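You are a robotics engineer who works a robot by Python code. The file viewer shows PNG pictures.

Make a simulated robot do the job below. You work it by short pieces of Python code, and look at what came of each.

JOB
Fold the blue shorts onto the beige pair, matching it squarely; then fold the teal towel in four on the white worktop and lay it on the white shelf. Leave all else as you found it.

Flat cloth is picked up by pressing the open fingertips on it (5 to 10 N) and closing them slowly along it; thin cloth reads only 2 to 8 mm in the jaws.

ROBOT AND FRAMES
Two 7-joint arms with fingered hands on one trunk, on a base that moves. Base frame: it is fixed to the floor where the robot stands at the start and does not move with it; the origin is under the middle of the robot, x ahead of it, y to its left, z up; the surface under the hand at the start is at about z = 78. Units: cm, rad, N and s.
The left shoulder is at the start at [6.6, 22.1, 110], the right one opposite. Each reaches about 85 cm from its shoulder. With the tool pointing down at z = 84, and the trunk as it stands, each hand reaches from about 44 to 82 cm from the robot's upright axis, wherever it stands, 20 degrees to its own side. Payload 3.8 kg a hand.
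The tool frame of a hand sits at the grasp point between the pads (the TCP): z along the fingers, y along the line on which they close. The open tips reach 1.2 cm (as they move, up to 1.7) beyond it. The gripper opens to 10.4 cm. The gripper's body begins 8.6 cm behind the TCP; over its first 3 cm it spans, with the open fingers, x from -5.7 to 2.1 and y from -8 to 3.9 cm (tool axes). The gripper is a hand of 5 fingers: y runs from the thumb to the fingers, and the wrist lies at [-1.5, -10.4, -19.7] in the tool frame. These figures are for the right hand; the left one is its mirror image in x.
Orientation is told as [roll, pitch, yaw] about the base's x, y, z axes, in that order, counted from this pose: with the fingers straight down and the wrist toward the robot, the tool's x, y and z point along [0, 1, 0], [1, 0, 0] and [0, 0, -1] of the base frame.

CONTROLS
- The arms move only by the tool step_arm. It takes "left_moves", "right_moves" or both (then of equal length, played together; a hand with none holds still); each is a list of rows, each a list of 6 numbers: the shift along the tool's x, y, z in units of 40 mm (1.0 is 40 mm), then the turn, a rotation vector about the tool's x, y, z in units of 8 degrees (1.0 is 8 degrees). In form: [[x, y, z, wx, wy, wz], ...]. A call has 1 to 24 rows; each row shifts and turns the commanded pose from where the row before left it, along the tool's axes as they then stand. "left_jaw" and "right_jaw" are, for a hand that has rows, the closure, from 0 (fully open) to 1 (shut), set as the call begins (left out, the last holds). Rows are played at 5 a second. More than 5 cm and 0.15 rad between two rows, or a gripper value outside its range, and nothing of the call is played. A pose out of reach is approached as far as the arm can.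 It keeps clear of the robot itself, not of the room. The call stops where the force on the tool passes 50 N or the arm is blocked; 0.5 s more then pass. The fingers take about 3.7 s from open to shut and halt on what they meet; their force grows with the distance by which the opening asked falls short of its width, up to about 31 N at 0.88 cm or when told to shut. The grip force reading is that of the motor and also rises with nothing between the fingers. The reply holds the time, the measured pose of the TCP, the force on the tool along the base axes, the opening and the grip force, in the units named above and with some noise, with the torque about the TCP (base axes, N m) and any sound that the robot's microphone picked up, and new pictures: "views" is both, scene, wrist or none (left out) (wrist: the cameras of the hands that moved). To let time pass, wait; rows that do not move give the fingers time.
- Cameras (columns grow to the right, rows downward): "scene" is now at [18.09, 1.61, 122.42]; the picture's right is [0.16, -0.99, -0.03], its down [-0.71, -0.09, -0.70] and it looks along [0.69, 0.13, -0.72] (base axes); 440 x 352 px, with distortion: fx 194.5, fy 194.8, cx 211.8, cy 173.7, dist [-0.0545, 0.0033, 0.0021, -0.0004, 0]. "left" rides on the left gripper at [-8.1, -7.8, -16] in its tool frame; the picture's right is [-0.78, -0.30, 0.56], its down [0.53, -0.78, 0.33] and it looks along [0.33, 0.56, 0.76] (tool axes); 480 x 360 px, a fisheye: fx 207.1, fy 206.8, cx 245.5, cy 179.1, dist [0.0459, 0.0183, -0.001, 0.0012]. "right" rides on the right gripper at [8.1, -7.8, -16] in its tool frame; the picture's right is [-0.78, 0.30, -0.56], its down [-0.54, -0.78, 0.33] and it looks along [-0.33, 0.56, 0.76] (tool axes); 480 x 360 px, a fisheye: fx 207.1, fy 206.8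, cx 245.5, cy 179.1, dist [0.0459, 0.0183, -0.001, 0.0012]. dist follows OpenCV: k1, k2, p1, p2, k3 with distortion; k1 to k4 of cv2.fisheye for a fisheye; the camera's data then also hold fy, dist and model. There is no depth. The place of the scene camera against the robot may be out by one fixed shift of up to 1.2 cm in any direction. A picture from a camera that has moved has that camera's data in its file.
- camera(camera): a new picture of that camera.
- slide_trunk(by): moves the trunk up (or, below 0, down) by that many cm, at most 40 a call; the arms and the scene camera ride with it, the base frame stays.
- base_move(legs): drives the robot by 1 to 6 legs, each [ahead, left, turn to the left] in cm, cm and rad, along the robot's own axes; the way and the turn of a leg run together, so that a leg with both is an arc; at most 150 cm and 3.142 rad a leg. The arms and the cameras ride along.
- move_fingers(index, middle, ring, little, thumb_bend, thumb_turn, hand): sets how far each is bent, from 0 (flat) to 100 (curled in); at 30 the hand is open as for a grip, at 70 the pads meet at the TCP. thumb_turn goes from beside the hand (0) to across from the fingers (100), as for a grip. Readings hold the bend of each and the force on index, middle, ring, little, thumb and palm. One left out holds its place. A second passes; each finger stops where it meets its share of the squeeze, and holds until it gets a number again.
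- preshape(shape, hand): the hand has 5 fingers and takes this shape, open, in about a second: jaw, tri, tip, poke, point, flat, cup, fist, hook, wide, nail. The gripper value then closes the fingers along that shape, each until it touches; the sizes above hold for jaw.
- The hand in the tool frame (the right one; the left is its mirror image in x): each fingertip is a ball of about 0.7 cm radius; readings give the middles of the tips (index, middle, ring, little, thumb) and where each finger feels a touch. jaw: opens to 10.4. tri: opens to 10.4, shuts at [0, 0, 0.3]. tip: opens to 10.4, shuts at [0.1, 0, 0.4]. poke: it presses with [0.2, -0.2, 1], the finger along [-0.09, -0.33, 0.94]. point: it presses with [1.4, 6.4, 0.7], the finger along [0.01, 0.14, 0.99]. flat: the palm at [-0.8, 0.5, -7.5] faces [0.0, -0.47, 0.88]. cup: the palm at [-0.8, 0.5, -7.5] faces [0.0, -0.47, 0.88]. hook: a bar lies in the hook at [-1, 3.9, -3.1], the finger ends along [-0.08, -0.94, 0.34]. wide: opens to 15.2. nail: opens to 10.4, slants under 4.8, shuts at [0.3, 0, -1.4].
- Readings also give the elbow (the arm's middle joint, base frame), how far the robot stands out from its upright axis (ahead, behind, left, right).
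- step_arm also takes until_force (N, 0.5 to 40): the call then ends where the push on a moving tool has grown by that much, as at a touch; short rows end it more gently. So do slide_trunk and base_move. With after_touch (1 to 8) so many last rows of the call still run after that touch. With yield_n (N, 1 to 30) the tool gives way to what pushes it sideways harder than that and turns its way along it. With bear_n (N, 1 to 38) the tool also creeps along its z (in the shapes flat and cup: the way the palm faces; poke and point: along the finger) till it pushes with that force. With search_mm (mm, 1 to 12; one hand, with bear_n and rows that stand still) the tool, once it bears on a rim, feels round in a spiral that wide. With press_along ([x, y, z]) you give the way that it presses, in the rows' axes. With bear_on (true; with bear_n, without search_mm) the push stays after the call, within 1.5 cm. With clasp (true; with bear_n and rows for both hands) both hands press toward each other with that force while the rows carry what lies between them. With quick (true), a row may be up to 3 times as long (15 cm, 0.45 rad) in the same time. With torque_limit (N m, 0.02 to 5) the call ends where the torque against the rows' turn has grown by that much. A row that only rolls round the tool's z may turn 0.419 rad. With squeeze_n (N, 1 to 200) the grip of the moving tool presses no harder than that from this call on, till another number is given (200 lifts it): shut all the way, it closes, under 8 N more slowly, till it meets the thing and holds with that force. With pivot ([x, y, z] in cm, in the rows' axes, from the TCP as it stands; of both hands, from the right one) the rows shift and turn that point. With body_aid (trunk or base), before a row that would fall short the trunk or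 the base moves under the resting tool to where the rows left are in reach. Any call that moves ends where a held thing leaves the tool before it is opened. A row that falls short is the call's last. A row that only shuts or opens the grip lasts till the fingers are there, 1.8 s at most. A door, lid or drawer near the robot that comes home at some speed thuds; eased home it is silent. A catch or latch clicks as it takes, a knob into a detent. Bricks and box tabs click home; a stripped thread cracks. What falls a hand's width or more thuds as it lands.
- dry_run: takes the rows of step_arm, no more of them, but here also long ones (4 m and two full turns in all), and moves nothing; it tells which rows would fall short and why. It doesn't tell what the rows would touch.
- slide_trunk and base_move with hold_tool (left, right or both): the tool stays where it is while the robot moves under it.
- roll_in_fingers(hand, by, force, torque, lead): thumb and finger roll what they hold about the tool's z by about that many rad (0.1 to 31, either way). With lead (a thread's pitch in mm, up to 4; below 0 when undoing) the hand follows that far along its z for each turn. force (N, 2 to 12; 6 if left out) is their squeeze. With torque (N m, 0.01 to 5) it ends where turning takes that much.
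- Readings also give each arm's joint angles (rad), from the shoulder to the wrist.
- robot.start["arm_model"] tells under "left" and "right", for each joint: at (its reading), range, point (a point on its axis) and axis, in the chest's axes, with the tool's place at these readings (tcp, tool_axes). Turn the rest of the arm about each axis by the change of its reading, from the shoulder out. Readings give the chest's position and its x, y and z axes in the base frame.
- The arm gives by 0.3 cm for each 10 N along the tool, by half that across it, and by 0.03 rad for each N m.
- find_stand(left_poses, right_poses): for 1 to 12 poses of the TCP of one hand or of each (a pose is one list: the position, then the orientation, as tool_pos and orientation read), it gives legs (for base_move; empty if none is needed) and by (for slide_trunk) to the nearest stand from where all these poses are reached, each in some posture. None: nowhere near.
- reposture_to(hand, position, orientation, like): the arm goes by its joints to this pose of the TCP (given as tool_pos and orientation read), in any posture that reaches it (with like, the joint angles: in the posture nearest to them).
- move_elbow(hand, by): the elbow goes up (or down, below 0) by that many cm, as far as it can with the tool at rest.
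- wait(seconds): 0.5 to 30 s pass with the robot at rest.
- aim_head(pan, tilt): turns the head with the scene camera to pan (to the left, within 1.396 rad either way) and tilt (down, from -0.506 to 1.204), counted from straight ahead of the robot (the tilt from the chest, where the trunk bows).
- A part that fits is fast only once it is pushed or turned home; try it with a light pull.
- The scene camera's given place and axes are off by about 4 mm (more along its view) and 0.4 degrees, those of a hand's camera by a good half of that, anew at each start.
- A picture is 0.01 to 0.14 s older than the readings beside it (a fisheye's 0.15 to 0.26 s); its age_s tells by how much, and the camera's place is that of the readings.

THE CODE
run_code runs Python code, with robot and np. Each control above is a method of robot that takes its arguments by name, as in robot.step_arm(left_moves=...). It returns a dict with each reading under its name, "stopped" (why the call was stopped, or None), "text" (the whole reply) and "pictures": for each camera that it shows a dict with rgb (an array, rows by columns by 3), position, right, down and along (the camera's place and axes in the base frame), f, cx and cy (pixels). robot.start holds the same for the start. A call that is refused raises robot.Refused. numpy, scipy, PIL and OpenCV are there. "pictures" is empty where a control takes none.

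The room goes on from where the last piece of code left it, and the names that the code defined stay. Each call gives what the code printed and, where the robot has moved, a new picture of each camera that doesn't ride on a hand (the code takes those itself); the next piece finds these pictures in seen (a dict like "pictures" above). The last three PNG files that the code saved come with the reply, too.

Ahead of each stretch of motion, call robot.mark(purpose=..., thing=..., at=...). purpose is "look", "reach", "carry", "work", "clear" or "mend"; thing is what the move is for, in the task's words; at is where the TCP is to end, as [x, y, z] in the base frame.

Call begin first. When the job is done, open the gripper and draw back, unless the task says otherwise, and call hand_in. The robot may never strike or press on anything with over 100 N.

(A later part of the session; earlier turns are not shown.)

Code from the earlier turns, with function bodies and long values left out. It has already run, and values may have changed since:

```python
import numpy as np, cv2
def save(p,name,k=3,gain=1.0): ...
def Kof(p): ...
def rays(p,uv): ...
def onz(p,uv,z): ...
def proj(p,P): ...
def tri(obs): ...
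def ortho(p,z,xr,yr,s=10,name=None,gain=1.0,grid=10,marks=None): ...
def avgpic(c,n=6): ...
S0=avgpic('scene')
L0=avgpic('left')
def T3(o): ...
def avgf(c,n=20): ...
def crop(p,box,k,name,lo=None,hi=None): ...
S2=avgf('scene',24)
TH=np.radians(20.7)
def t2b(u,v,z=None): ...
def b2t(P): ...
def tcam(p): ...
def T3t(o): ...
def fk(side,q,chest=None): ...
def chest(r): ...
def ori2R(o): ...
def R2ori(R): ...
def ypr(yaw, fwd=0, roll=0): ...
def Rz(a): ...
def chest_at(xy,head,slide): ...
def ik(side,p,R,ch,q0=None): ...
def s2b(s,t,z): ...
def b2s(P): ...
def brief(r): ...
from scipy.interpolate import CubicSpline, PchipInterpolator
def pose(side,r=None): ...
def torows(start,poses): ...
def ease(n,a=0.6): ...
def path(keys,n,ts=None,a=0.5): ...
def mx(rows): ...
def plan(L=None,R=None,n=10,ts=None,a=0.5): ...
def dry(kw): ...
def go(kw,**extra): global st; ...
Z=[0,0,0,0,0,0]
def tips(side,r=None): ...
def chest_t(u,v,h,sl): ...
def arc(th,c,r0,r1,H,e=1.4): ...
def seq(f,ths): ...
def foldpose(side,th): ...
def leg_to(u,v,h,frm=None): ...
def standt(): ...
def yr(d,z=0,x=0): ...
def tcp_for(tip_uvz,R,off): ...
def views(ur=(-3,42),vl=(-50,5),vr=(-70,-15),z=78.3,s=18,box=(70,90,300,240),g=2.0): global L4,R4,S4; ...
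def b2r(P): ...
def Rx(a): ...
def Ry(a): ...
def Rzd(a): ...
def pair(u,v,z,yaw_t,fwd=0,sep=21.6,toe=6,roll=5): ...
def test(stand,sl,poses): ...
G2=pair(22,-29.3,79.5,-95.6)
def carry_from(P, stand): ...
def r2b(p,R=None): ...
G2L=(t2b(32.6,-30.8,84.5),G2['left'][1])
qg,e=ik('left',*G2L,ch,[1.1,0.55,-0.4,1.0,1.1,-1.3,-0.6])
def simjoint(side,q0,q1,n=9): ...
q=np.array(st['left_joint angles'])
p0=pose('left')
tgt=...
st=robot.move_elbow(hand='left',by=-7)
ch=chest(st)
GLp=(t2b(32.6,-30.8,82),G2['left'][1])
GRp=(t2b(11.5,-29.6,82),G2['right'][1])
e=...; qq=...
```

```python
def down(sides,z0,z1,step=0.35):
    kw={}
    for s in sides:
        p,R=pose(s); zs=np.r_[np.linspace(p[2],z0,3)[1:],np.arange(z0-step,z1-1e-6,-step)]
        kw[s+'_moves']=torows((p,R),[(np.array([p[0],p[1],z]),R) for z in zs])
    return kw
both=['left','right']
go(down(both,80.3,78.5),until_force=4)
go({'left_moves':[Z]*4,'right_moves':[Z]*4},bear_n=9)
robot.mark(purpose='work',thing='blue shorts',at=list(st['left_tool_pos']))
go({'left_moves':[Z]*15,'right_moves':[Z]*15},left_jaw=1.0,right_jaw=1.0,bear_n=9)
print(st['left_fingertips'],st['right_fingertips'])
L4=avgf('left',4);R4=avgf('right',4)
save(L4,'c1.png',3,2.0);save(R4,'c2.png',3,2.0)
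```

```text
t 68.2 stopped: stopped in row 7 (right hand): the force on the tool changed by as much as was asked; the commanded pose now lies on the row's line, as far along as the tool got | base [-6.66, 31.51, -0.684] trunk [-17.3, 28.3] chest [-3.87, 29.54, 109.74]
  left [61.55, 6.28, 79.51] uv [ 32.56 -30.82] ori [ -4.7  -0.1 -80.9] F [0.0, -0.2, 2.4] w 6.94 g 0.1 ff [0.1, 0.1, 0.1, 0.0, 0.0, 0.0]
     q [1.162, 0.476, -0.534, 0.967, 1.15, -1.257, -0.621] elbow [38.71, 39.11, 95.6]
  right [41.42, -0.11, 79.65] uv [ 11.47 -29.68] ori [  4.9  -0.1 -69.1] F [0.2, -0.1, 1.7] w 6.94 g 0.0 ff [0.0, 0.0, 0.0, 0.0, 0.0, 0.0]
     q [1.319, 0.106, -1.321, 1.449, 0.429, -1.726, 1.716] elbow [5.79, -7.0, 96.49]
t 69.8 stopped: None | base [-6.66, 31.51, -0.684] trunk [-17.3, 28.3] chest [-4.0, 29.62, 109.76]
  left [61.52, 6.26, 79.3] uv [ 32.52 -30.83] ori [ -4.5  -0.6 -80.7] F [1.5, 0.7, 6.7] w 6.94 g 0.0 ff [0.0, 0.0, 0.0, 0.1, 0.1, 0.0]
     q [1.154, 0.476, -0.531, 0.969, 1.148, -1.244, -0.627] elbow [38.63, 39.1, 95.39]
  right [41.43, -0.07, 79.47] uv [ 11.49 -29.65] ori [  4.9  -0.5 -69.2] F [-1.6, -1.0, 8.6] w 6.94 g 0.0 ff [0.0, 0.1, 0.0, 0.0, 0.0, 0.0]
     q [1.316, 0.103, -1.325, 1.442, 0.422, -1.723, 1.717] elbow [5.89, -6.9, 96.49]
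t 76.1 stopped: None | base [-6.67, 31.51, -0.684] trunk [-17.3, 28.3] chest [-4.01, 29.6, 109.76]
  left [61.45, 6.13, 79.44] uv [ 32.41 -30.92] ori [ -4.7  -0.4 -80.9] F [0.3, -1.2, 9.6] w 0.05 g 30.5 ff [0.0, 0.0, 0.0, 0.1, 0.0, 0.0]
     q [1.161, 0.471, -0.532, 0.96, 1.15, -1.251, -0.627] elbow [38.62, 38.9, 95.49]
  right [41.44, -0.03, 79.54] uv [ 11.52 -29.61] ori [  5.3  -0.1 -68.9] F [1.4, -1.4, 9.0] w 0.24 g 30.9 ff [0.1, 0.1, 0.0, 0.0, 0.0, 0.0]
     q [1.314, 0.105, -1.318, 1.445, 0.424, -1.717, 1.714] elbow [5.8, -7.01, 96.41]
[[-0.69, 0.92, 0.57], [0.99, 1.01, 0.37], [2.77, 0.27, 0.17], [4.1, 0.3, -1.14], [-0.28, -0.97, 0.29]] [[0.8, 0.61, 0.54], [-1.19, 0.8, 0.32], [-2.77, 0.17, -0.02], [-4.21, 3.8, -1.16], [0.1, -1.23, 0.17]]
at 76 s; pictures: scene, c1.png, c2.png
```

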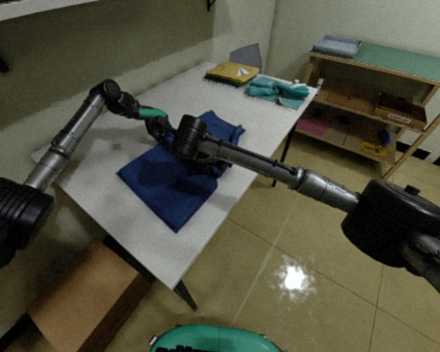

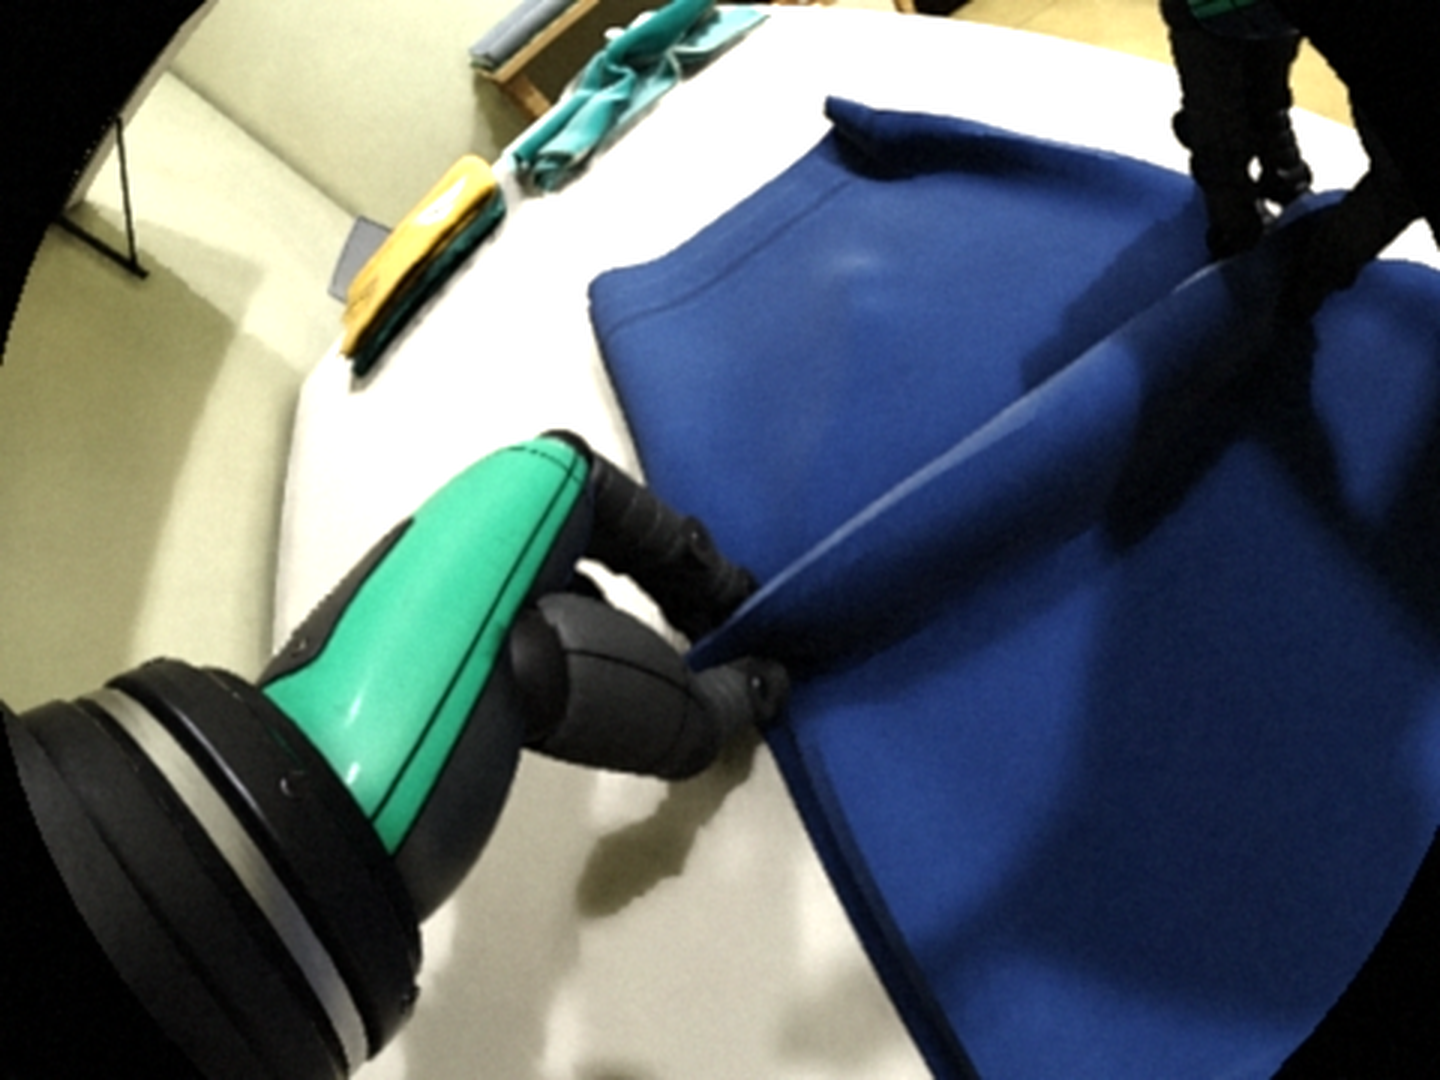

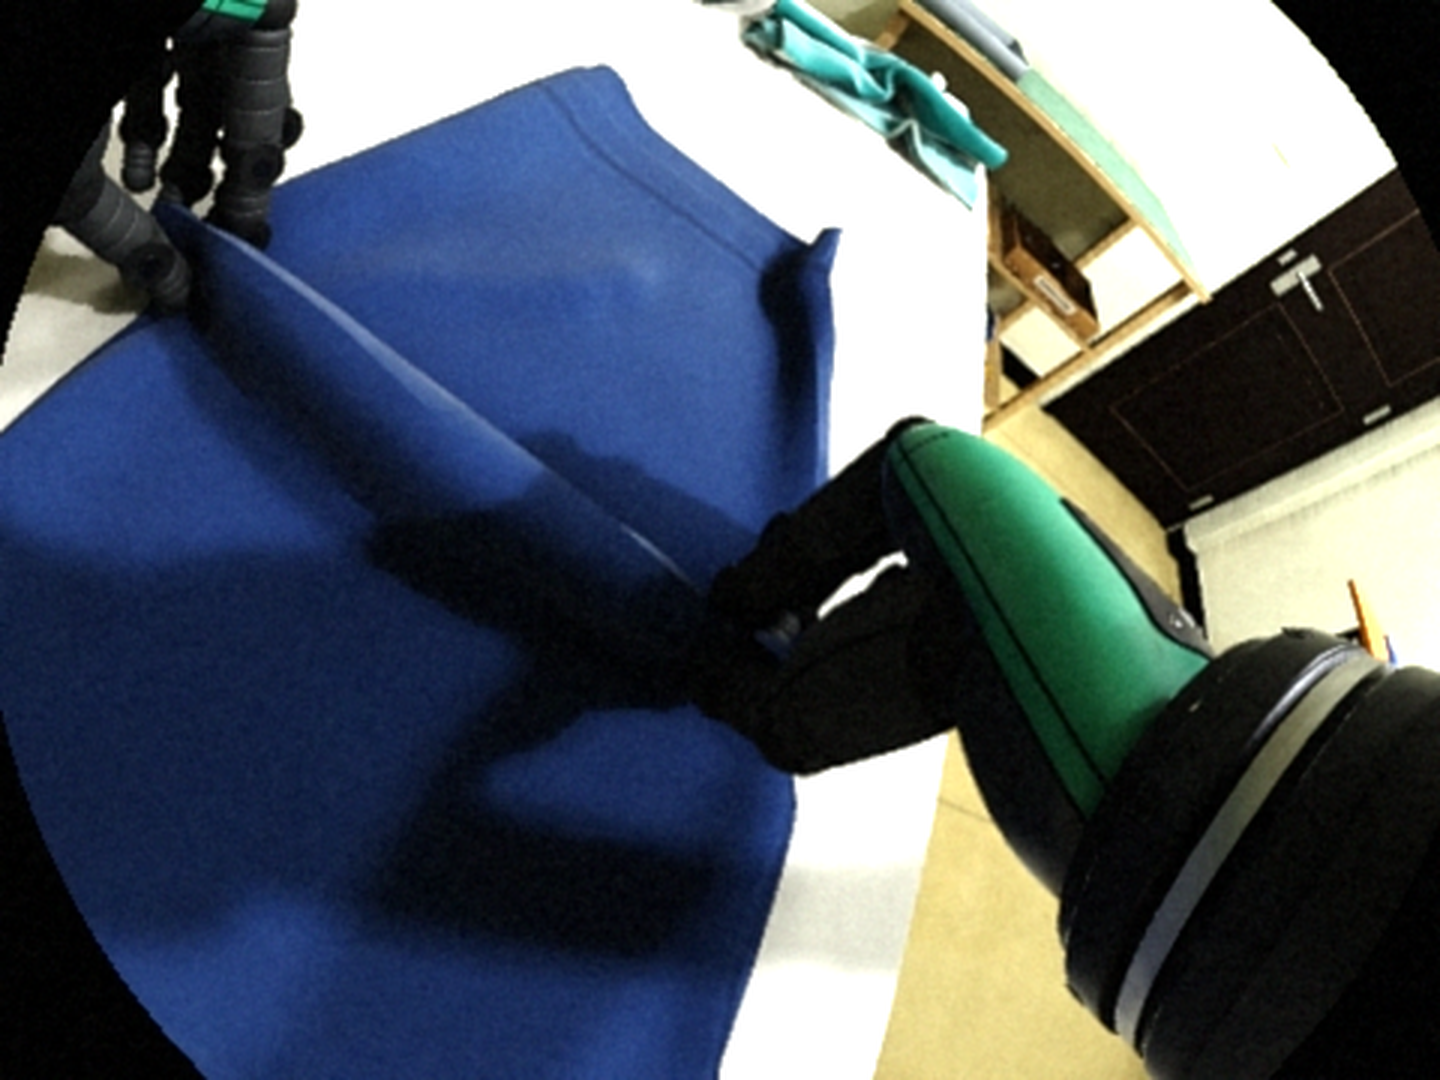

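```python
SEP=20.9
def P2(u,v,z,y,f): return pair(u,v,z,y,f,sep=SEP)
def planP(keys,n,ts=None,a=0.5):
    # keys: tuples (u,v,z,yaw,fwd); interpolated as one rigid pair, first key = now
    K=np.array(keys,float); ts=np.linspace(0,1,len(K)) if ts is None else np.array(ts)
    f=PchipInterpolator(ts,K); Ps=[PAIR(*f(t)) for t in np.clip(ease(n,a),0,1)]
    return {s+'_moves':torows(pose(s),[P[s] for P in Ps]) for s in both}
PAIR=P2
k0=(21.95,-30.25,79.5,-93.7,0);k1=(21,-30,87,-92,10);k2=(17,-28,97,-84,32);k3=(12.5,-24,108,-68,45)
r=dry(planP([k0,k1,k2,k3],16))
robot.mark(purpose='work',thing='blue shorts',at=list(P2(*k3)['left'][0]))
go(planP([k0,k1],5))
L4=avgf('left',4);R4=avgf('right',4);S4=avgf('scene',4)
save(L4,'c1.png',2,2.0);save(R4,'c2.png',2,2.0);crop(S4,(80,60,300,260),5,'c3.png',0,130)
```

```text
{'left_moves': (np.float64(2.93), np.float64(0.112)), 'right_moves': (np.float64(2.75), np.float64(0.112))}
every row is in reach
left fingertips at the last pose, as now bent (base frame): [[48.2, 11.3, 107.7], [49.5, 12.4, 108.1], [50.7, 13.9, 107.7], [51.3, 15.5, 108.7], [47.8, 12.8, 106.7]]
right fingertips at the last pose, as now bent (base frame): [[33.9, -1.5, 107.5], [32.7, -3.0, 107.9], [31.2, -3.8, 107.6], [31.7, -5.9, 111.1], [32.4, -1.0, 106.5]]
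t 77.7 stopped: None | base [-6.67, 31.51, -0.684] trunk [-17.3, 28.3] chest [-3.78, 29.53, 109.78]
  left [60.43, 6.41, 86.43] uv [ 31.56 -30.3 ] ori [ -4.3  -9.6 -77.6] F [-0.6, -0.7, 0.1] w 0.0 g 31.5 ff [0.0, 0.0, 0.1, 0.1, 0.0, 0.0]
     q [1.058, 0.581, -0.424, 1.283, 1.183, -1.234, -0.461] elbow [38.49, 42.98, 94.4]
  right [40.62, -0.4, 86.55] uv [ 10.62 -29.67] ori [  3.5  -9.6 -65.2] F [0.5, 0.2, -0.8] w 0.12 g 31.2 ff [0.1, 0.0, 0.0, 0.0, 0.0, 0.0]
     q [1.421, 0.136, -1.339, 1.606, 0.38, -1.852, 1.667] elbow [6.08, -8.39, 99.3]
at 78 s; pictures: scene, c1.png, c2.png, c3.png
```

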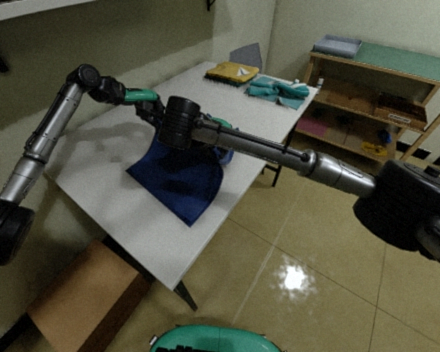

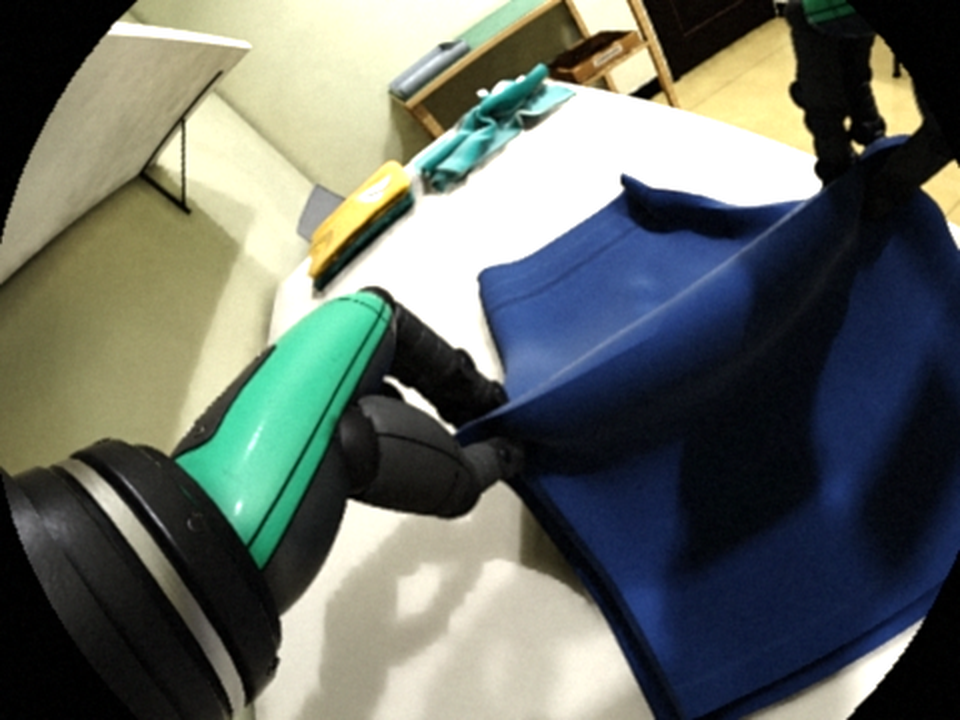

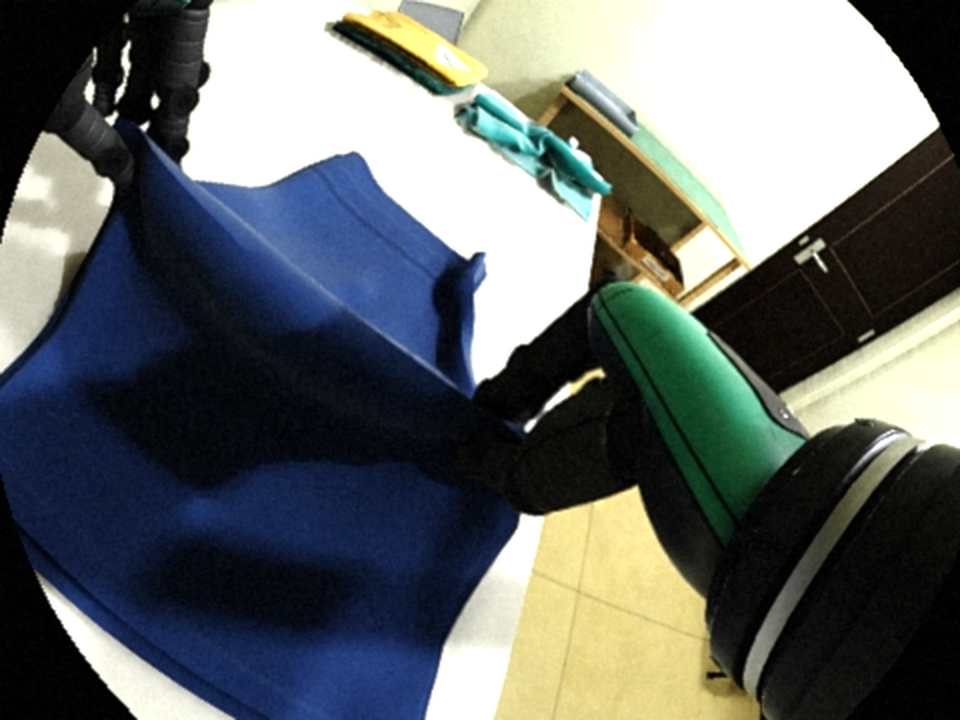

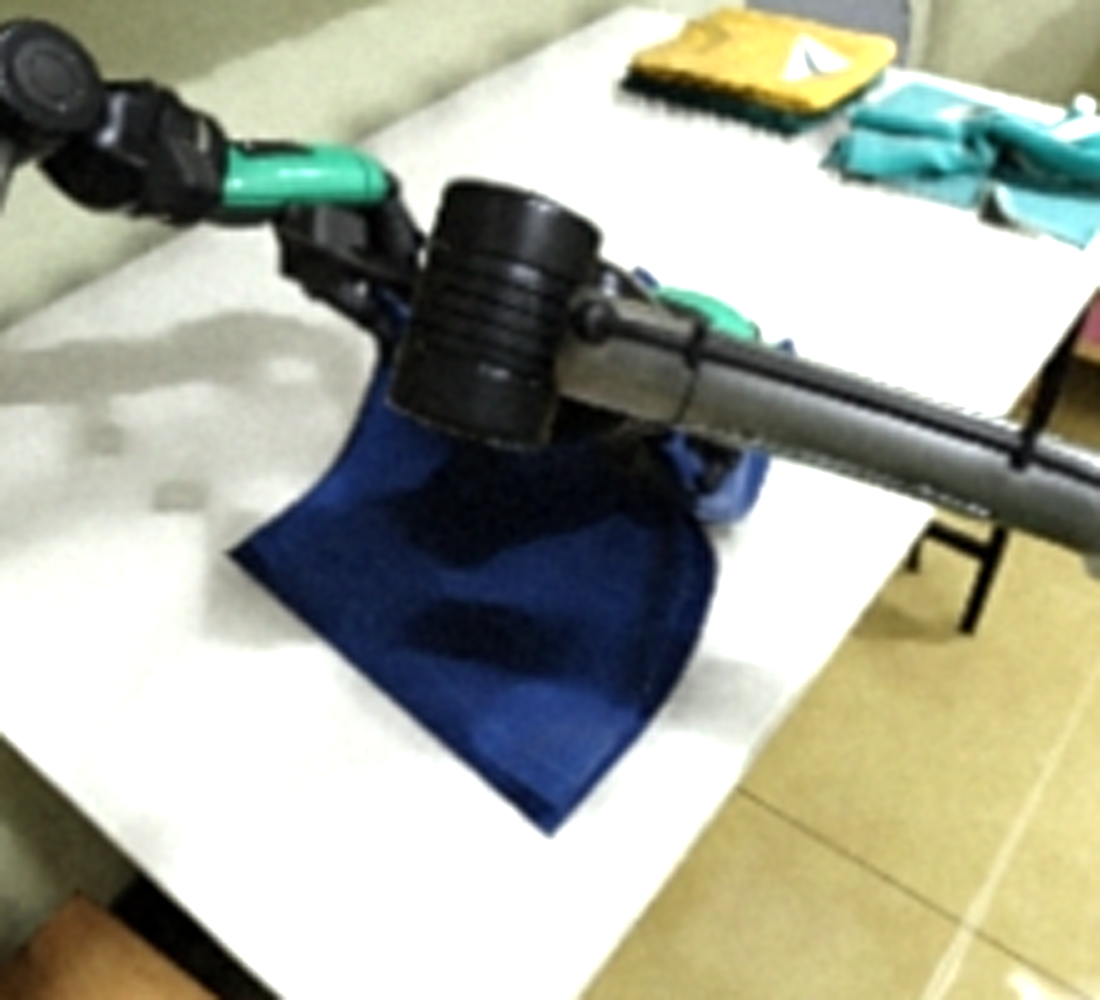

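```python
go(planP([k1,k2,k3],13))
L4=avgf('left',4);R4=avgf('right',4);S4=avgf('scene',4)
save(L4,'c1.png',2,2.0);save(R4,'c2.png',2,2.0);save(S4,'c3.png',3,1.8)
```

```text
t 82.4 stopped: None | base [-6.67, 31.51, -0.684] trunk [-17.3, 28.3] chest [-3.78, 29.52, 109.7]
  left [48.01, 12.59, 107.98] uv [ 22.12 -20.13] ori [  1.5 -44.6 -55.9] F [-1.6, -2.7, -0.1] w 0.0 g 31.6 ff [0.1, 0.0, 0.1, 0.0, 0.1, 0.0]
     q [0.611, 0.721, 0.0, 2.41, 0.623, -1.162, 0.391] elbow [34.01, 52.21, 89.9]
  right [32.62, -1.48, 107.91] uv [  2.75 -27.85] ori [ -0.6 -45.  -39.2] F [0.3, 0.4, -1.4] w 0.0 g 30.9 ff [0.0, 0.1, 0.0, 0.0, 0.0, 0.0]
     q [1.744, 0.536, -1.346, 2.316, 0.218, -1.82, 1.421] elbow [-1.8, -16.48, 108.62]
at 83 s; pictures: scene, c1.png, c2.png, c3.png
```

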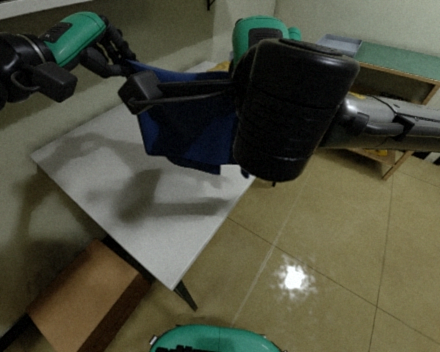

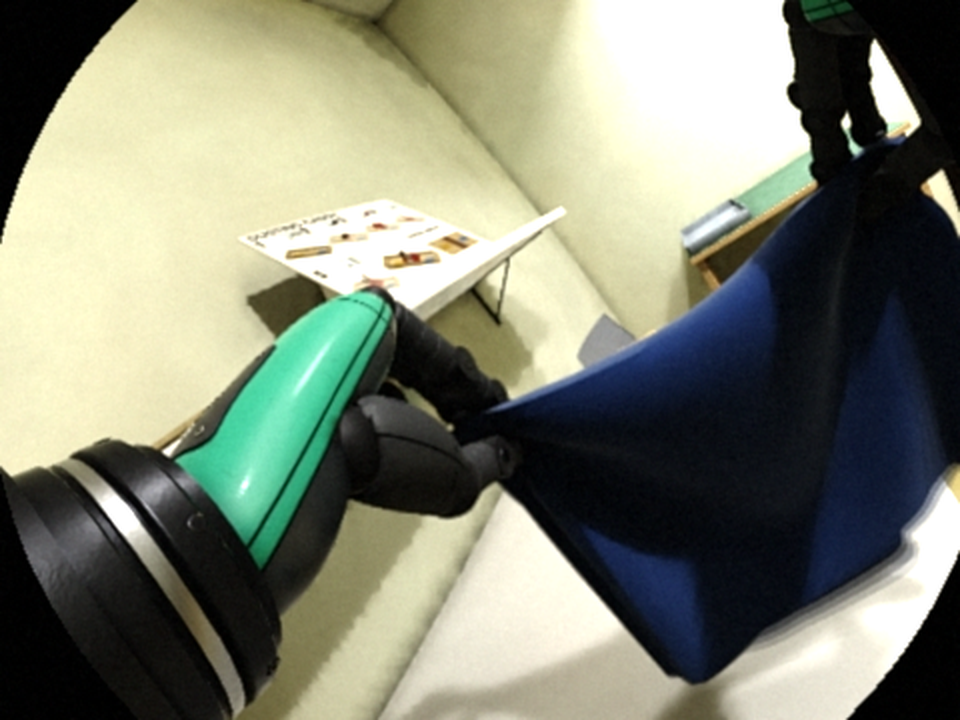

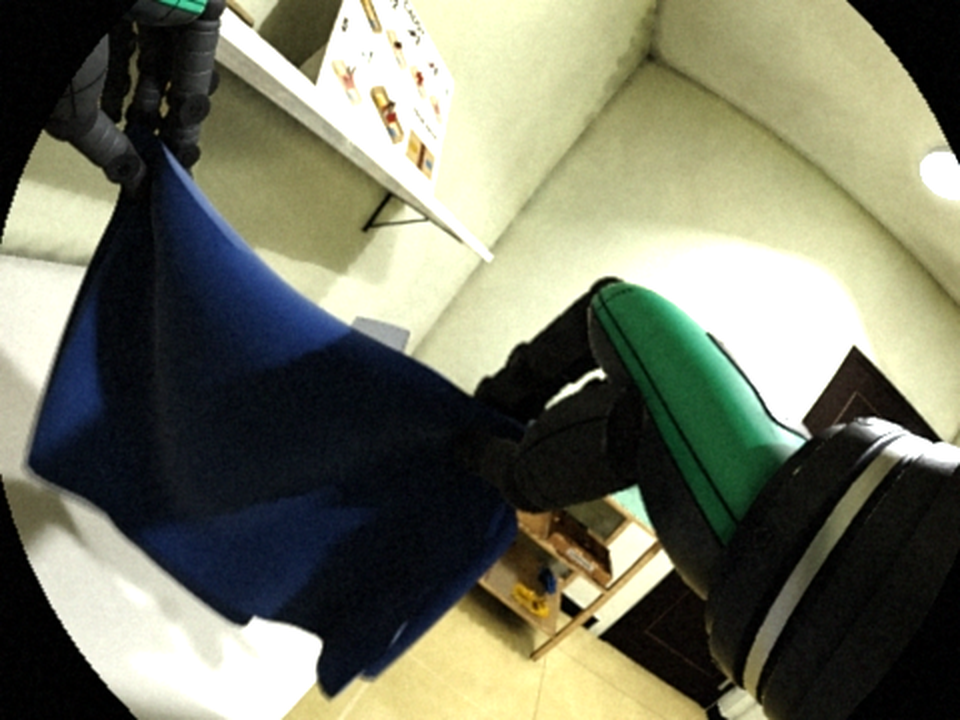

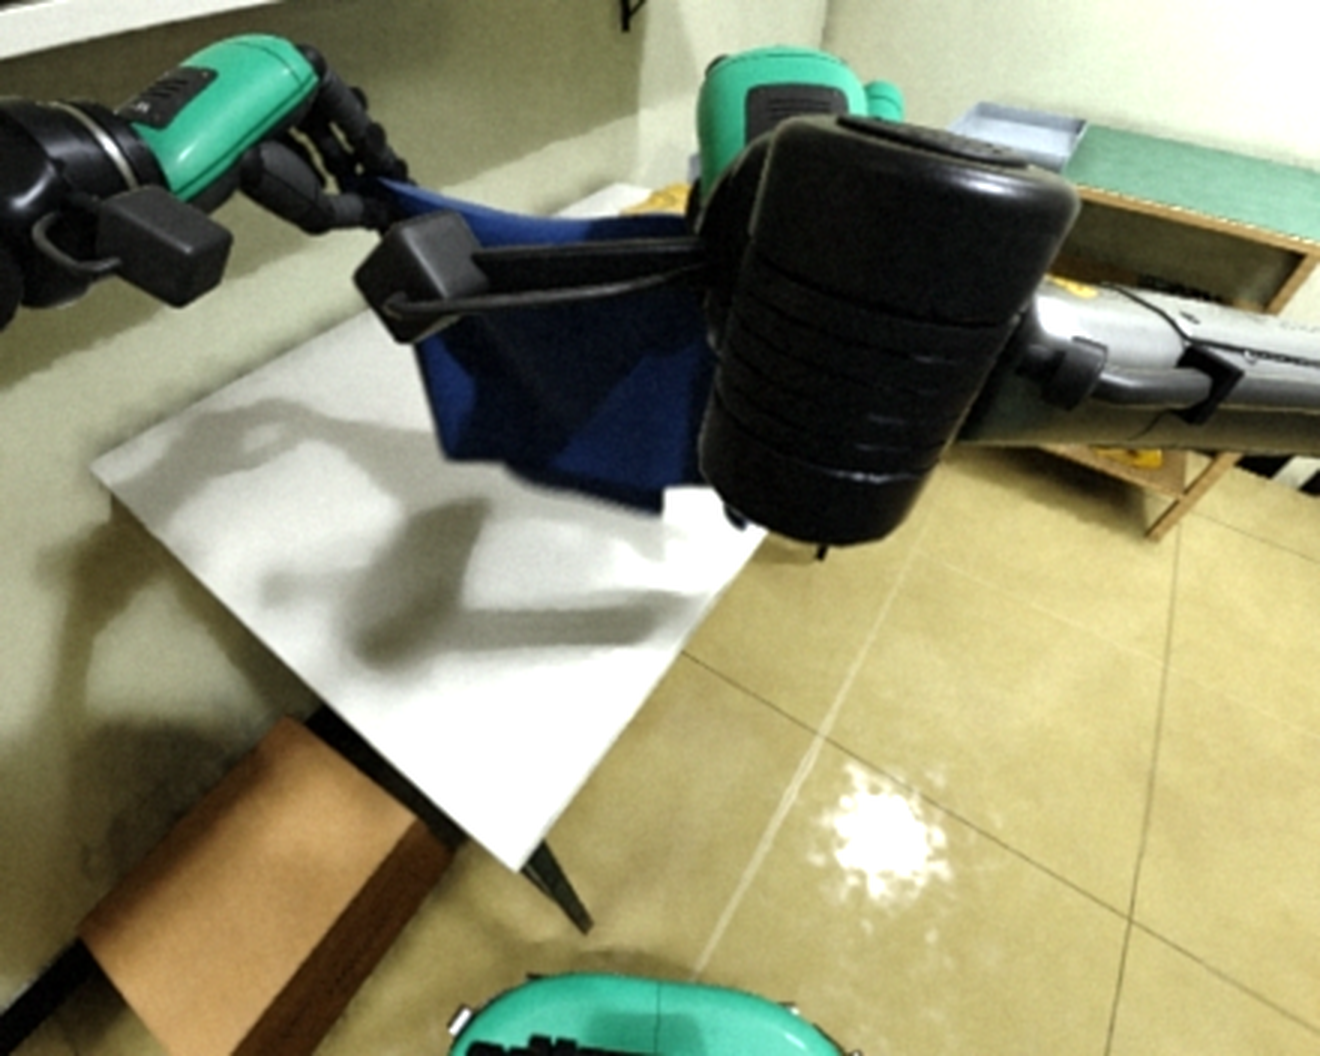

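```python
OUT=np.array([(21.5,0),(20.5,12),(20,20),(17.5,24.5),(14,29),(10,33),(3,31),(-9,28),(-16,23),(-32,12),(-33,0)]);OUT=np.r_[OUT,(OUT*[1,-1])[::-1]]
def arcpts(s0,s1,n=15):
    frm=[*t2b(s0[0],s0[1]),np.radians(s0[2])+TH]; lg=leg_to(*s1,frm=frm); out=[]
    x,y,a=frm
    for i in range(n):
        am=a+lg[2]/n/2; d=Rz(am)[:2,:2]@np.array(lg[:2])/n; x+=d[0];y+=d[1];a+=lg[2]/n
        out.append((*b2t(np.array([x,y])),np.degrees(a-TH)))
    return lg,out
def clear(s,pts=[(3.6,-3.2),(12,-3.2),(4.2,-100),(12,-100)]):
    poly=(OUT@Rzd(s[2])[:2,:2].T+s[:2]).astype(np.float32)
    return min(-cv2.pointPolygonTest(poly,(float(p[0]),float(p[1])),True) for p in pts)-1.8
def route(stands):
    s=tuple(standt()); legs=[]
    for s1 in stands:
        lg,pts=arcpts(s,s1); legs.append(lg); print(np.array(lg),np.array([clear(p) for p in pts]).round(0)); s=s1
    return legs
legs=route([(-32,-14,-22),(-15,-34,4)])
legs=route([(-32,-20,-12),(-15,-34,4)])
legs=route([(-29,-27,-3),(-15,-34,4)])
```

```text
[ 13.19 -30.22   0.66] [8. 8. 7. 7. 7. 7. 7. 7. 7. 7. 7. 7. 7. 7. 8.]
[ 20.09 -17.24   0.45] [7. 7. 6. 6. 6. 5. 5. 5. 5. 4. 4. 4. 4. 4. 4.]
[ 14.25 -36.6    0.84] [ 8.  8.  8.  8.  8.  8.  8.  8.  8.  8.  8.  9.  9. 10. 10.]
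[ 17.99 -12.82   0.28] [10.  9.  8.  8.  7.  7.  7.  6.  6.  5.  5.  5.  4.  4.  4.]
[ 17.95 -42.66   0.99] [ 8.  8.  7.  7.  7.  7.  7.  7.  8.  8.  8.  9.  9. 10. 11.]
[13.95 -7.13  0.12] [10. 10.  9.  9.  8.  8.  7.  7.  6.  6.  5.  5.  4.  4.  4.]
at 83 s; pictures: none, as the robot has not moved
```

```python
robot.mark(purpose='carry',thing='blue shorts',at=list(P2(42.5,-17,123,-2,45)['left'][0]))
st=robot.slide_trunk(by=28.2); brief(st)
def nowP():
    a,_=pose('left');b,_=pose('right'); c=b2t((a+b)/2); d=b2t(a)-b2t(b)
    return c[0],c[1],c[2],np.degrees(np.arctan2(d[1],d[0]))-90
k4=(*nowP(),45); print(k4)
SEP=21.2
kw=planP([k4,(18.7,-26.3,149.5,-66,55)],8); r=dry(kw)
if r['text'].startswith('every'):
    go(kw)
    st=robot.base_move(legs=route([(-30,-22,-9)])); brief(st); print(standt(),nowP())
    robot.wait(seconds=0.6)
    L4=avgf('left',4);R4=avgf('right',4);S4=avgf('scene',4)
    save(L4,'c1.png',2,1.8);save(R4,'c2.png',2,1.8);save(S4,'c3.png',3,1.6)
```

```text
t 87.1 stopped: None | base [-6.67, 31.51, -0.684] trunk [-45.5, 0.1] chest [-8.48, 33.31, 138.54]
  left [47.99, 12.6, 136.02] uv [ 22.11 -20.11] ori [  1.1 -44.8 -55.8] F [-1.4, -2.7, -0.3] w 0.0 g 31.1 ff [0.0, 0.0, 0.0, 0.0, 0.0, 0.0]
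     q [0.503, 0.709, -0.143, 2.204, 0.585, -1.021, 0.36] elbow [30.59, 54.19, 120.31]
  right [32.65, -1.51, 135.91] uv [  2.77 -27.89] ori [ -0.9 -45.  -39. ] F [0.5, 0.0, -1.4] w 0.0 g 30.7 ff [0.1, 0.1, 0.1, 0.0, 0.0, 0.0]
     q [0.941, 0.305, -0.895, 2.147, -0.213, -1.618, 0.901] elbow [-4.72, -6.68, 123.2]
(np.float64(12.439145595862444), np.float64(-24.00135583347191), np.float64(135.965), np.float64(-68.09160862730258), 45)
{'left_moves': (np.float64(2.37), np.float64(0.028)), 'right_moves': (np.float64(2.41), np.float64(0.028))}
every row is in reach
left fingertips at the last pose, as now bent (base frame): [[54.6, 11.7, 150.2], [56.0, 13.0, 150.3], [56.8, 14.5, 149.9], [57.3, 16.2, 150.7], [54.2, 13.2, 148.9]]
right fingertips at the last pose, as now bent (base frame): [[40.6, -1.9, 149.9], [39.4, -3.3, 150.1], [37.5, -3.8, 149.6], [37.9, -5.8, 153.6], [39.3, -1.4, 148.7]]
t 89.4 stopped: None | base [-6.67, 31.51, -0.684] trunk [-45.5, 0.1] chest [-8.52, 33.31, 138.43]
  left [54.54, 13.01, 149.65] uv [ 28.38 -22.04] ori [  4.1 -54.5 -56.1] F [-1.9, -3.2, -0.1] w 0.0 g 31.2 ff [0.2, 0.0, 0.1, 0.0, 0.1, 0.0]
     q [0.888, 0.691, -0.171, 1.934, 0.691, -0.998, 0.237] elbow [35.09, 49.89, 126.3]
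  right [39.41, -1.92, 149.68] uv [  8.95 -30.66] ori [ -3.4 -54.7 -34.9] F [0.5, 0.1, -1.5] w 0.0 g 31.2 ff [0.1, 0.0, 0.1, 0.0, 0.0, 0.0]
     q [1.288, 0.157, -0.869, 1.817, -0.126, -1.478, 0.846] elbow [1.41, -6.09, 132.1]
[ 16.21 -37.64   0.89] [8. 8. 7. 7. 7. 7. 7. 7. 7. 7. 8. 8. 8. 9. 9.]
t 92.8 stopped: None | base [0.82, -7.72, 0.212] trunk [-45.5, 0.2] chest [-2.18, -8.32, 138.42]
  left [53.41, 27.71, 149.62] uv [32.52 -7.89] ori [  4.1 -54.6  -5.3] F [1.5, -3.2, 0.1] w 0.0 g 31.0 ff [0.0, 0.0, 0.1, 0.1, 0.1, 0.0]
     q [0.887, 0.689, -0.171, 1.936, 0.689, -0.997, 0.239] elbow [12.51, 36.01, 126.3]
  right [55.38, 6.64, 149.65] uv [ 26.91 -28.3 ] ori [ -3.4 -54.7  15.9] F [0.0, 0.5, -1.5] w 0.0 g 30.9 ff [0.0, 0.0, 0.0, 0.0, 0.1, 0.0]
     q [1.286, 0.157, -0.869, 1.819, -0.127, -1.478, 0.846] elbow [34.59, -25.59, 132.1]
[-29.2  -22.45  -8.55] (np.float64(29.71643276294558), np.float64(-18.097300181113592), np.float64(149.635), np.float64(-15.358495742727953))
at 94 s; pictures: scene, c1.png, c2.png, c3.png
```

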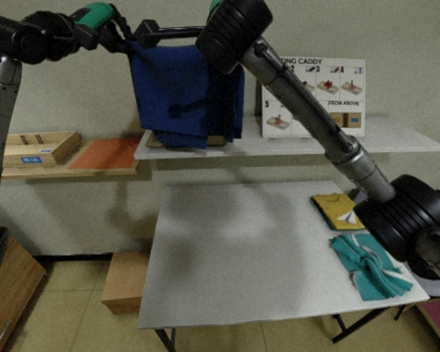

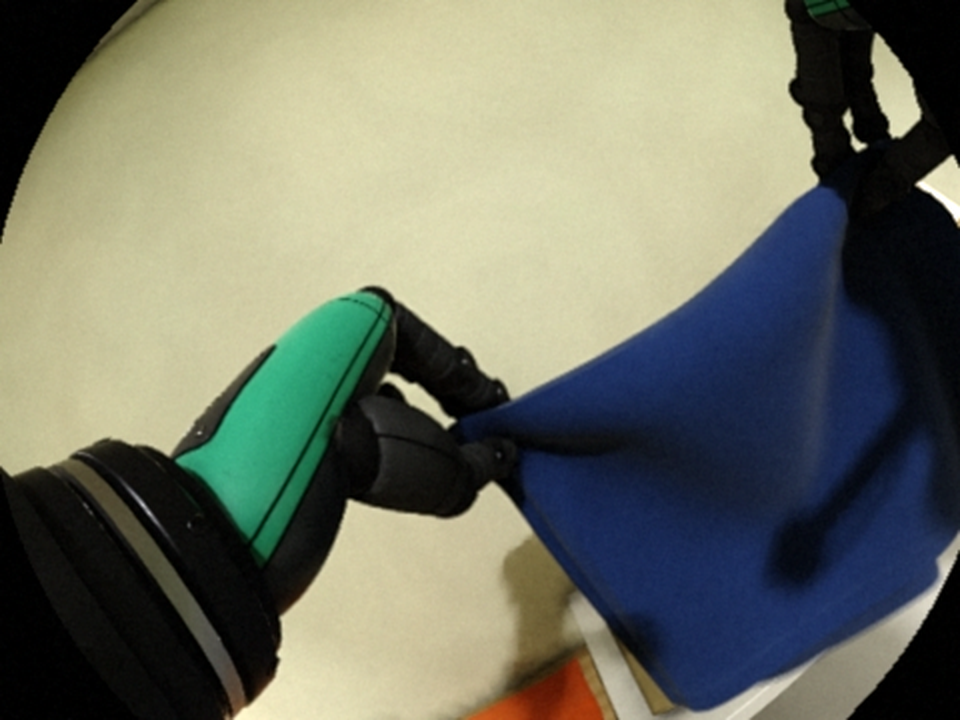

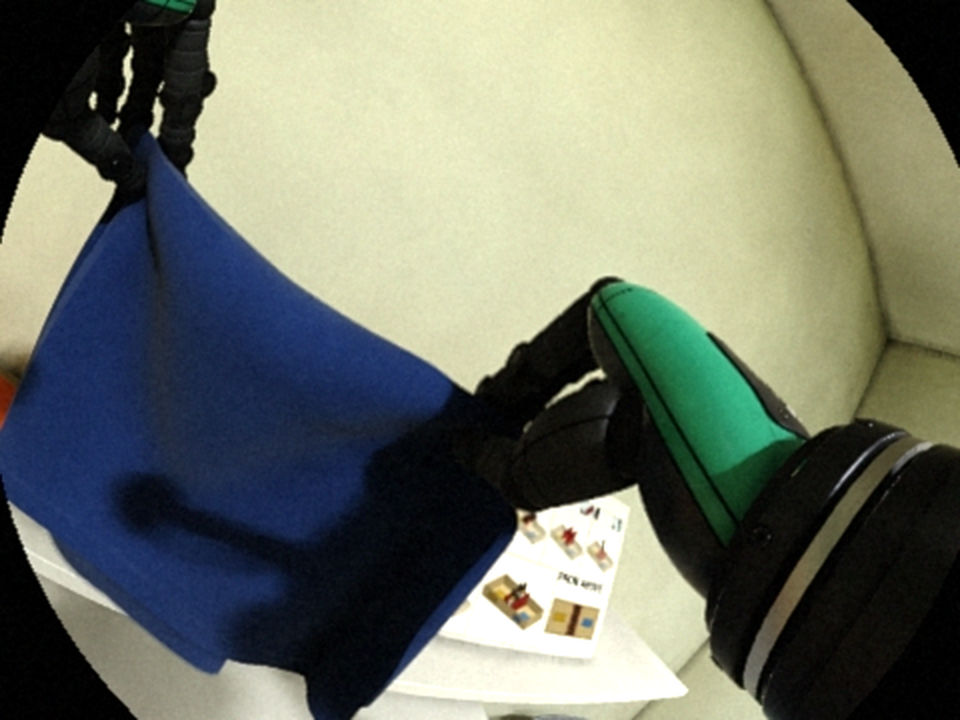

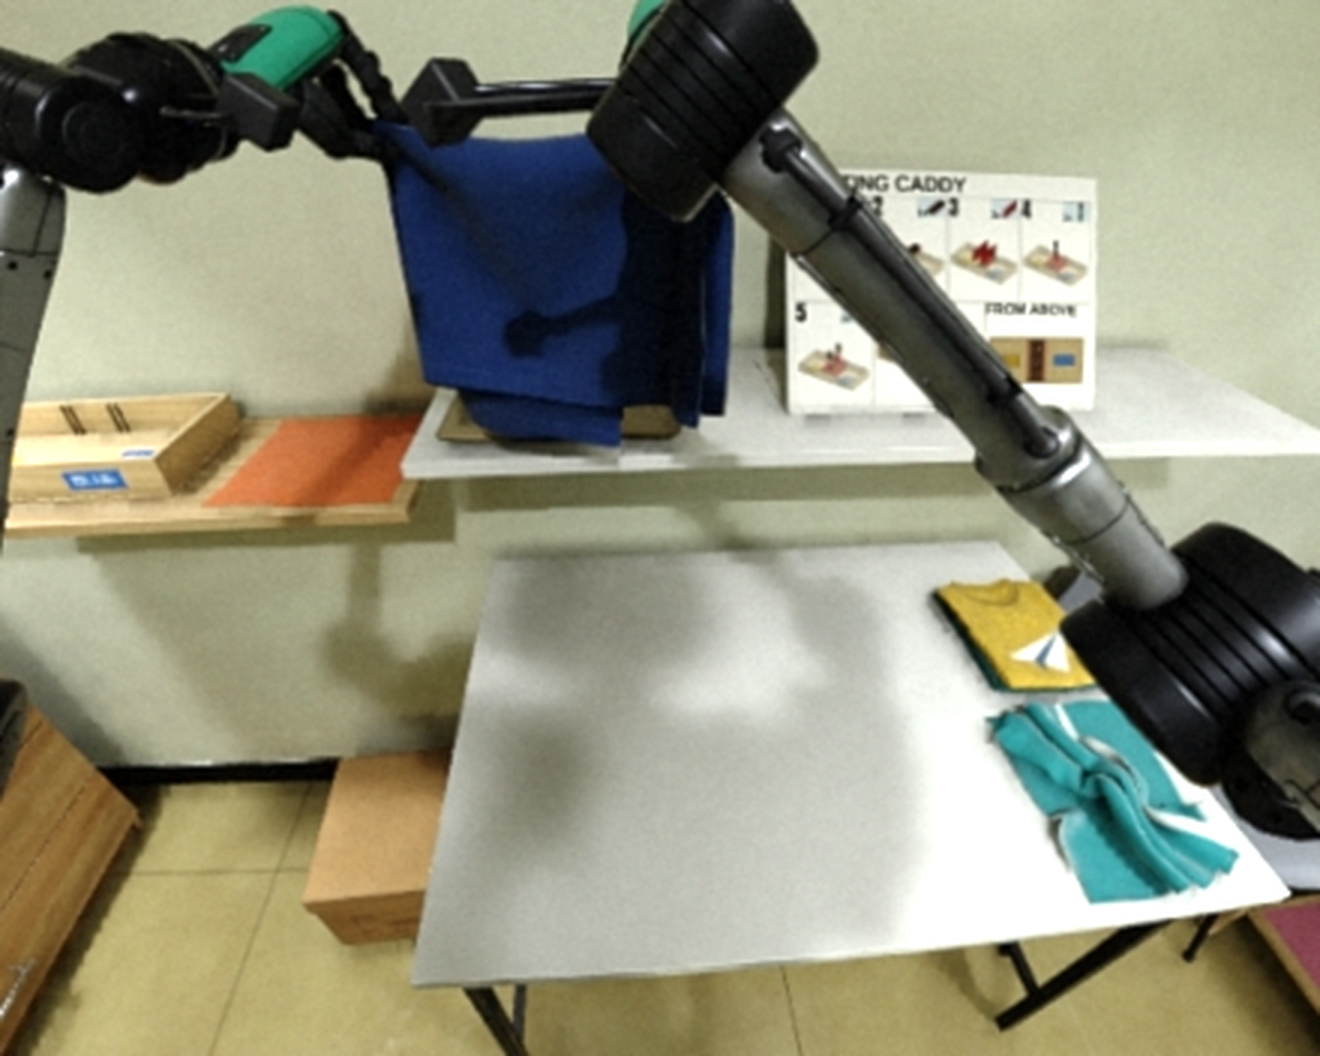

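```python
def TT(o):
    X,e=tri([(p,(u/k-(k-1)/(2*k),v/k-(k-1)/(2*k))) for p,(u,v),k in o]); return b2t(X),e
print('waist outer',TT([(R4,(216,673),2),(S4,(618,446),3)]),TT([(R4,(216,673),2),(S4,(618,446),3),(L4,(938,577),2)]))
print('hem inner',TT([(L4,(690,708),2),(S4,(427,381),3)]))
print('hem outer',TT([(R4,(322,719),2),(S4,(697,425),3)]))
pS=tcam(S4)
print('table corners',onz(pS,np.array([(413,981),(1290,895),(495,561),(996,541)])/3-1/3,78))
print('shelf front',onz(pS,np.array([(402,464),(800,448),(1300,440)])/3-1/3,119))
print('beige front L,R',onz(pS,np.array([(437,435),(678,432)])/3-1/3,119.7), onz(tcam(L4),np.array([(652,714),(618,647)])/2,119.7))
pS2=tcam(S2)
print('S2 beige R',onz(pS2,np.array([(617,428)])/3-1/3,119.7),'S2 table',onz(pS2,np.array([(414,1047),(1198,773)])/3-1/3,78))
print('S0/L0 beige left front',T3t([(S0,(223,44)),(L0,(110,328))]))
crop(S4,(125,100,255,165),10,'c1.png',0,170)
```

```text
waist outer (array([ 29.86, -24.37, 124.64]), [0.72, 0.72]) (array([ 29.27, -24.21, 124.86]), [0.95, 0.54, 0.48])
hem inner (array([ 30.02,  -6.86, 131.43]), [0.05, 0.05])
hem outer (array([ 25.79, -30.74, 128.62]), [0.18, 0.18])
table corners [[  -0.23   -0.24   78.  ]
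 [   0.21 -103.42   78.  ]
 [  67.53    0.08   78.  ]
 [  68.34 -102.15   78.  ]]
shelf front [[  36.57    0.09  119.  ]
 [  37.65  -44.75  119.  ]
 [  38.   -112.16  119.  ]]
beige front L,R [[ 41.72  -2.79 119.7 ]
 [ 40.8  -30.96 119.7 ]] [[ 41.42  -2.96 119.7 ]
 [ 52.09  -3.13 119.7 ]]
S2 beige R [[ 40.27 -30.63 119.7 ]] S2 table [[  -0.3     0.32   78.  ]
 [   0.41 -102.9    78.  ]]
S0/L0 beige left front (array([ 40.46,  -3.55, 119.96]), [0.35, 0.35])
at 94 s; pictures: c1.png
```

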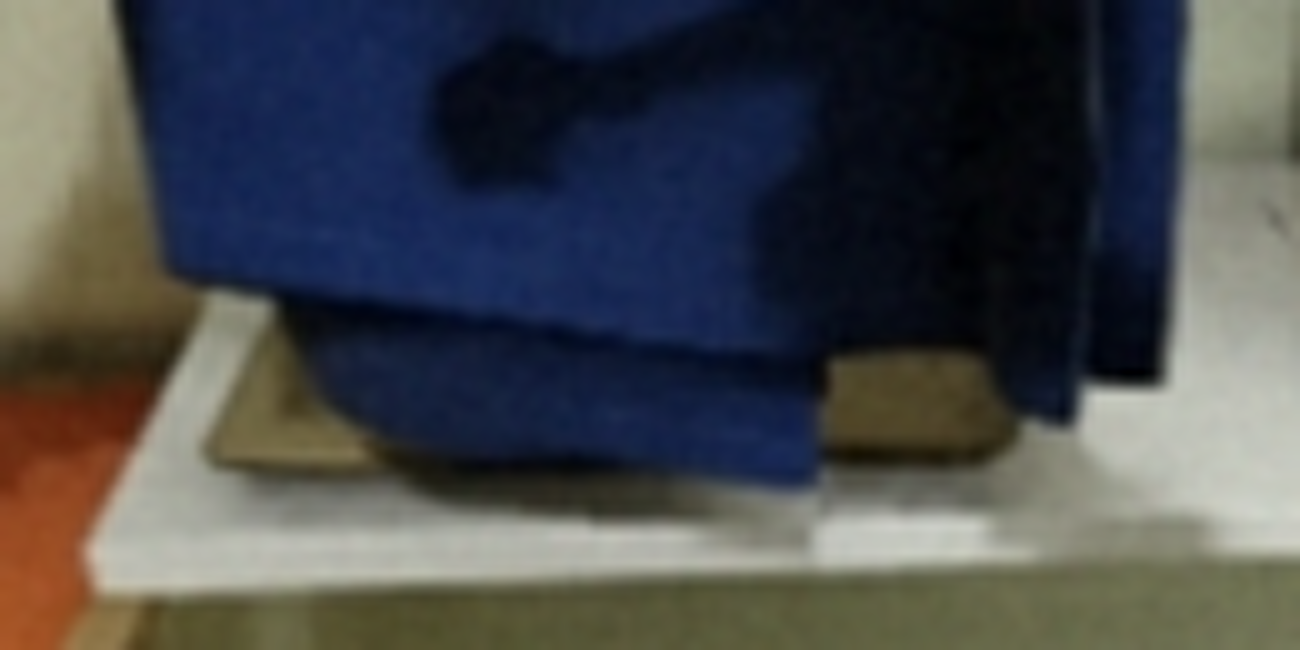

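```python
st=robot.base_move(legs=route([(-14.8,-34,4)])); brief(st); print(standt(),nowP())
k5=(*nowP(),55)
for um in [64,65,66]:
    print(um); r=dry(planP([k5,(um-2,-17.0,149,-2,60),(um,-17.0,146.5,-2,60)],10,ts=[0,0.75,1]))
```

```text
[ 14.88 -10.99   0.22] [8. 8. 7. 7. 6. 6. 6. 5. 5. 5. 4. 4. 4. 4. 4.]
t 101.4 stopped: stopped in leg 1: the robot was blocked (the scanner: something stands in the base's way); the commanded pose is now the measured one | base [16.94, -12.78, 0.402] trunk [-45.5, 0.2] chest [13.78, -13.95, 138.43]
  left [61.14, 32.33, 149.62] uv [41.38 -6.3 ] ori [  4.1 -54.6   6.1] F [2.1, -2.7, 0.3] w 0.0 g 30.7 ff [0.0, 0.0, 0.0, 0.0, 0.0, 0.1]
     q [0.885, 0.689, -0.171, 1.936, 0.689, -0.997, 0.237] elbow [19.41, 32.3, 126.3]
  right [67.24, 12.06, 149.67] uv [ 39.92 -27.42] ori [ -3.4 -54.7  27.3] F [-0.1, 0.3, -1.7] w 0.0 g 30.8 ff [0.0, 0.1, 0.1, 0.1, 0.0, 0.0]
     q [1.286, 0.157, -0.869, 1.819, -0.127, -1.478, 0.846] elbow [53.29, -23.6, 132.12]
[-15.91 -32.88   2.33] (np.float64(40.65355076069601), np.float64(-16.863657241165484), np.float64(149.64499999999998), np.float64(-3.9514969631766377))
64
{'left_moves': (np.float64(3.73), np.float64(0.019)), 'right_moves': (np.float64(3.88), np.float64(0.019))}
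every row is in reach
left fingertips at the last pose, as now bent (base frame): [[83.8, 39.8, 147.1], [83.5, 41.5, 147.5], [82.1, 43.1, 146.8], [80.9, 44.2, 147.5], [82.4, 40.5, 145.9]]
right fingertips at the last pose, as now bent (base frame): [[90.0, 21.3, 146.9], [90.5, 19.5, 147.0], [90.3, 17.7, 146.4], [92.0, 17.1, 150.6], [89.0, 20.7, 145.6]]
65
{'left_moves': (np.float64(3.93), np.float64(0.019)), 'right_moves': (np.float64(4.08), np.float64(0.019))}
every row is in reach
left fingertips at the last pose, as now bent (base frame): [[84.7, 40.1, 147.1], [84.5, 41.8, 147.5], [83.1, 43.4, 146.8], [81.9, 44.6, 147.5], [83.4, 40.9, 145.8]]
right fingertips at the last pose, as now bent (base frame): [[90.9, 21.7, 146.8], [91.5, 19.8, 147.0], [91.2, 18.0, 146.4], [92.9, 17.4, 150.6], [89.9, 21.0, 145.6]]
66
{'left_moves': (np.float64(4.13), np.float64(0.019)), 'right_moves': (np.float64(4.27), np.float64(0.019))}
right hand would fall short: row 8, 9 (row 8: the arm is stretched; short by 0.5 cm and 0.0 rad; no clear posture reaches the last pose from here; it does with the base 10.0 cm ahead and 0.0 to the left; with body_aid the robot looks for a place from which the rows are in reach)
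left fingertips at the last pose, as now bent (base frame): [[85.7, 40.5, 147.1], [85.4, 42.2, 147.5], [84.0, 43.8, 146.8], [82.8, 44.9, 147.5], [84.3, 41.2, 145.9]]
right fingertips at the last pose, as now bent (base frame): [[91.8, 22.0, 146.9], [92.4, 20.2, 147.0], [92.2, 18.4, 146.4], [93.9, 17.8, 150.6], [90.8, 21.4, 145.6]]
at 102 s; pictures: scene
```

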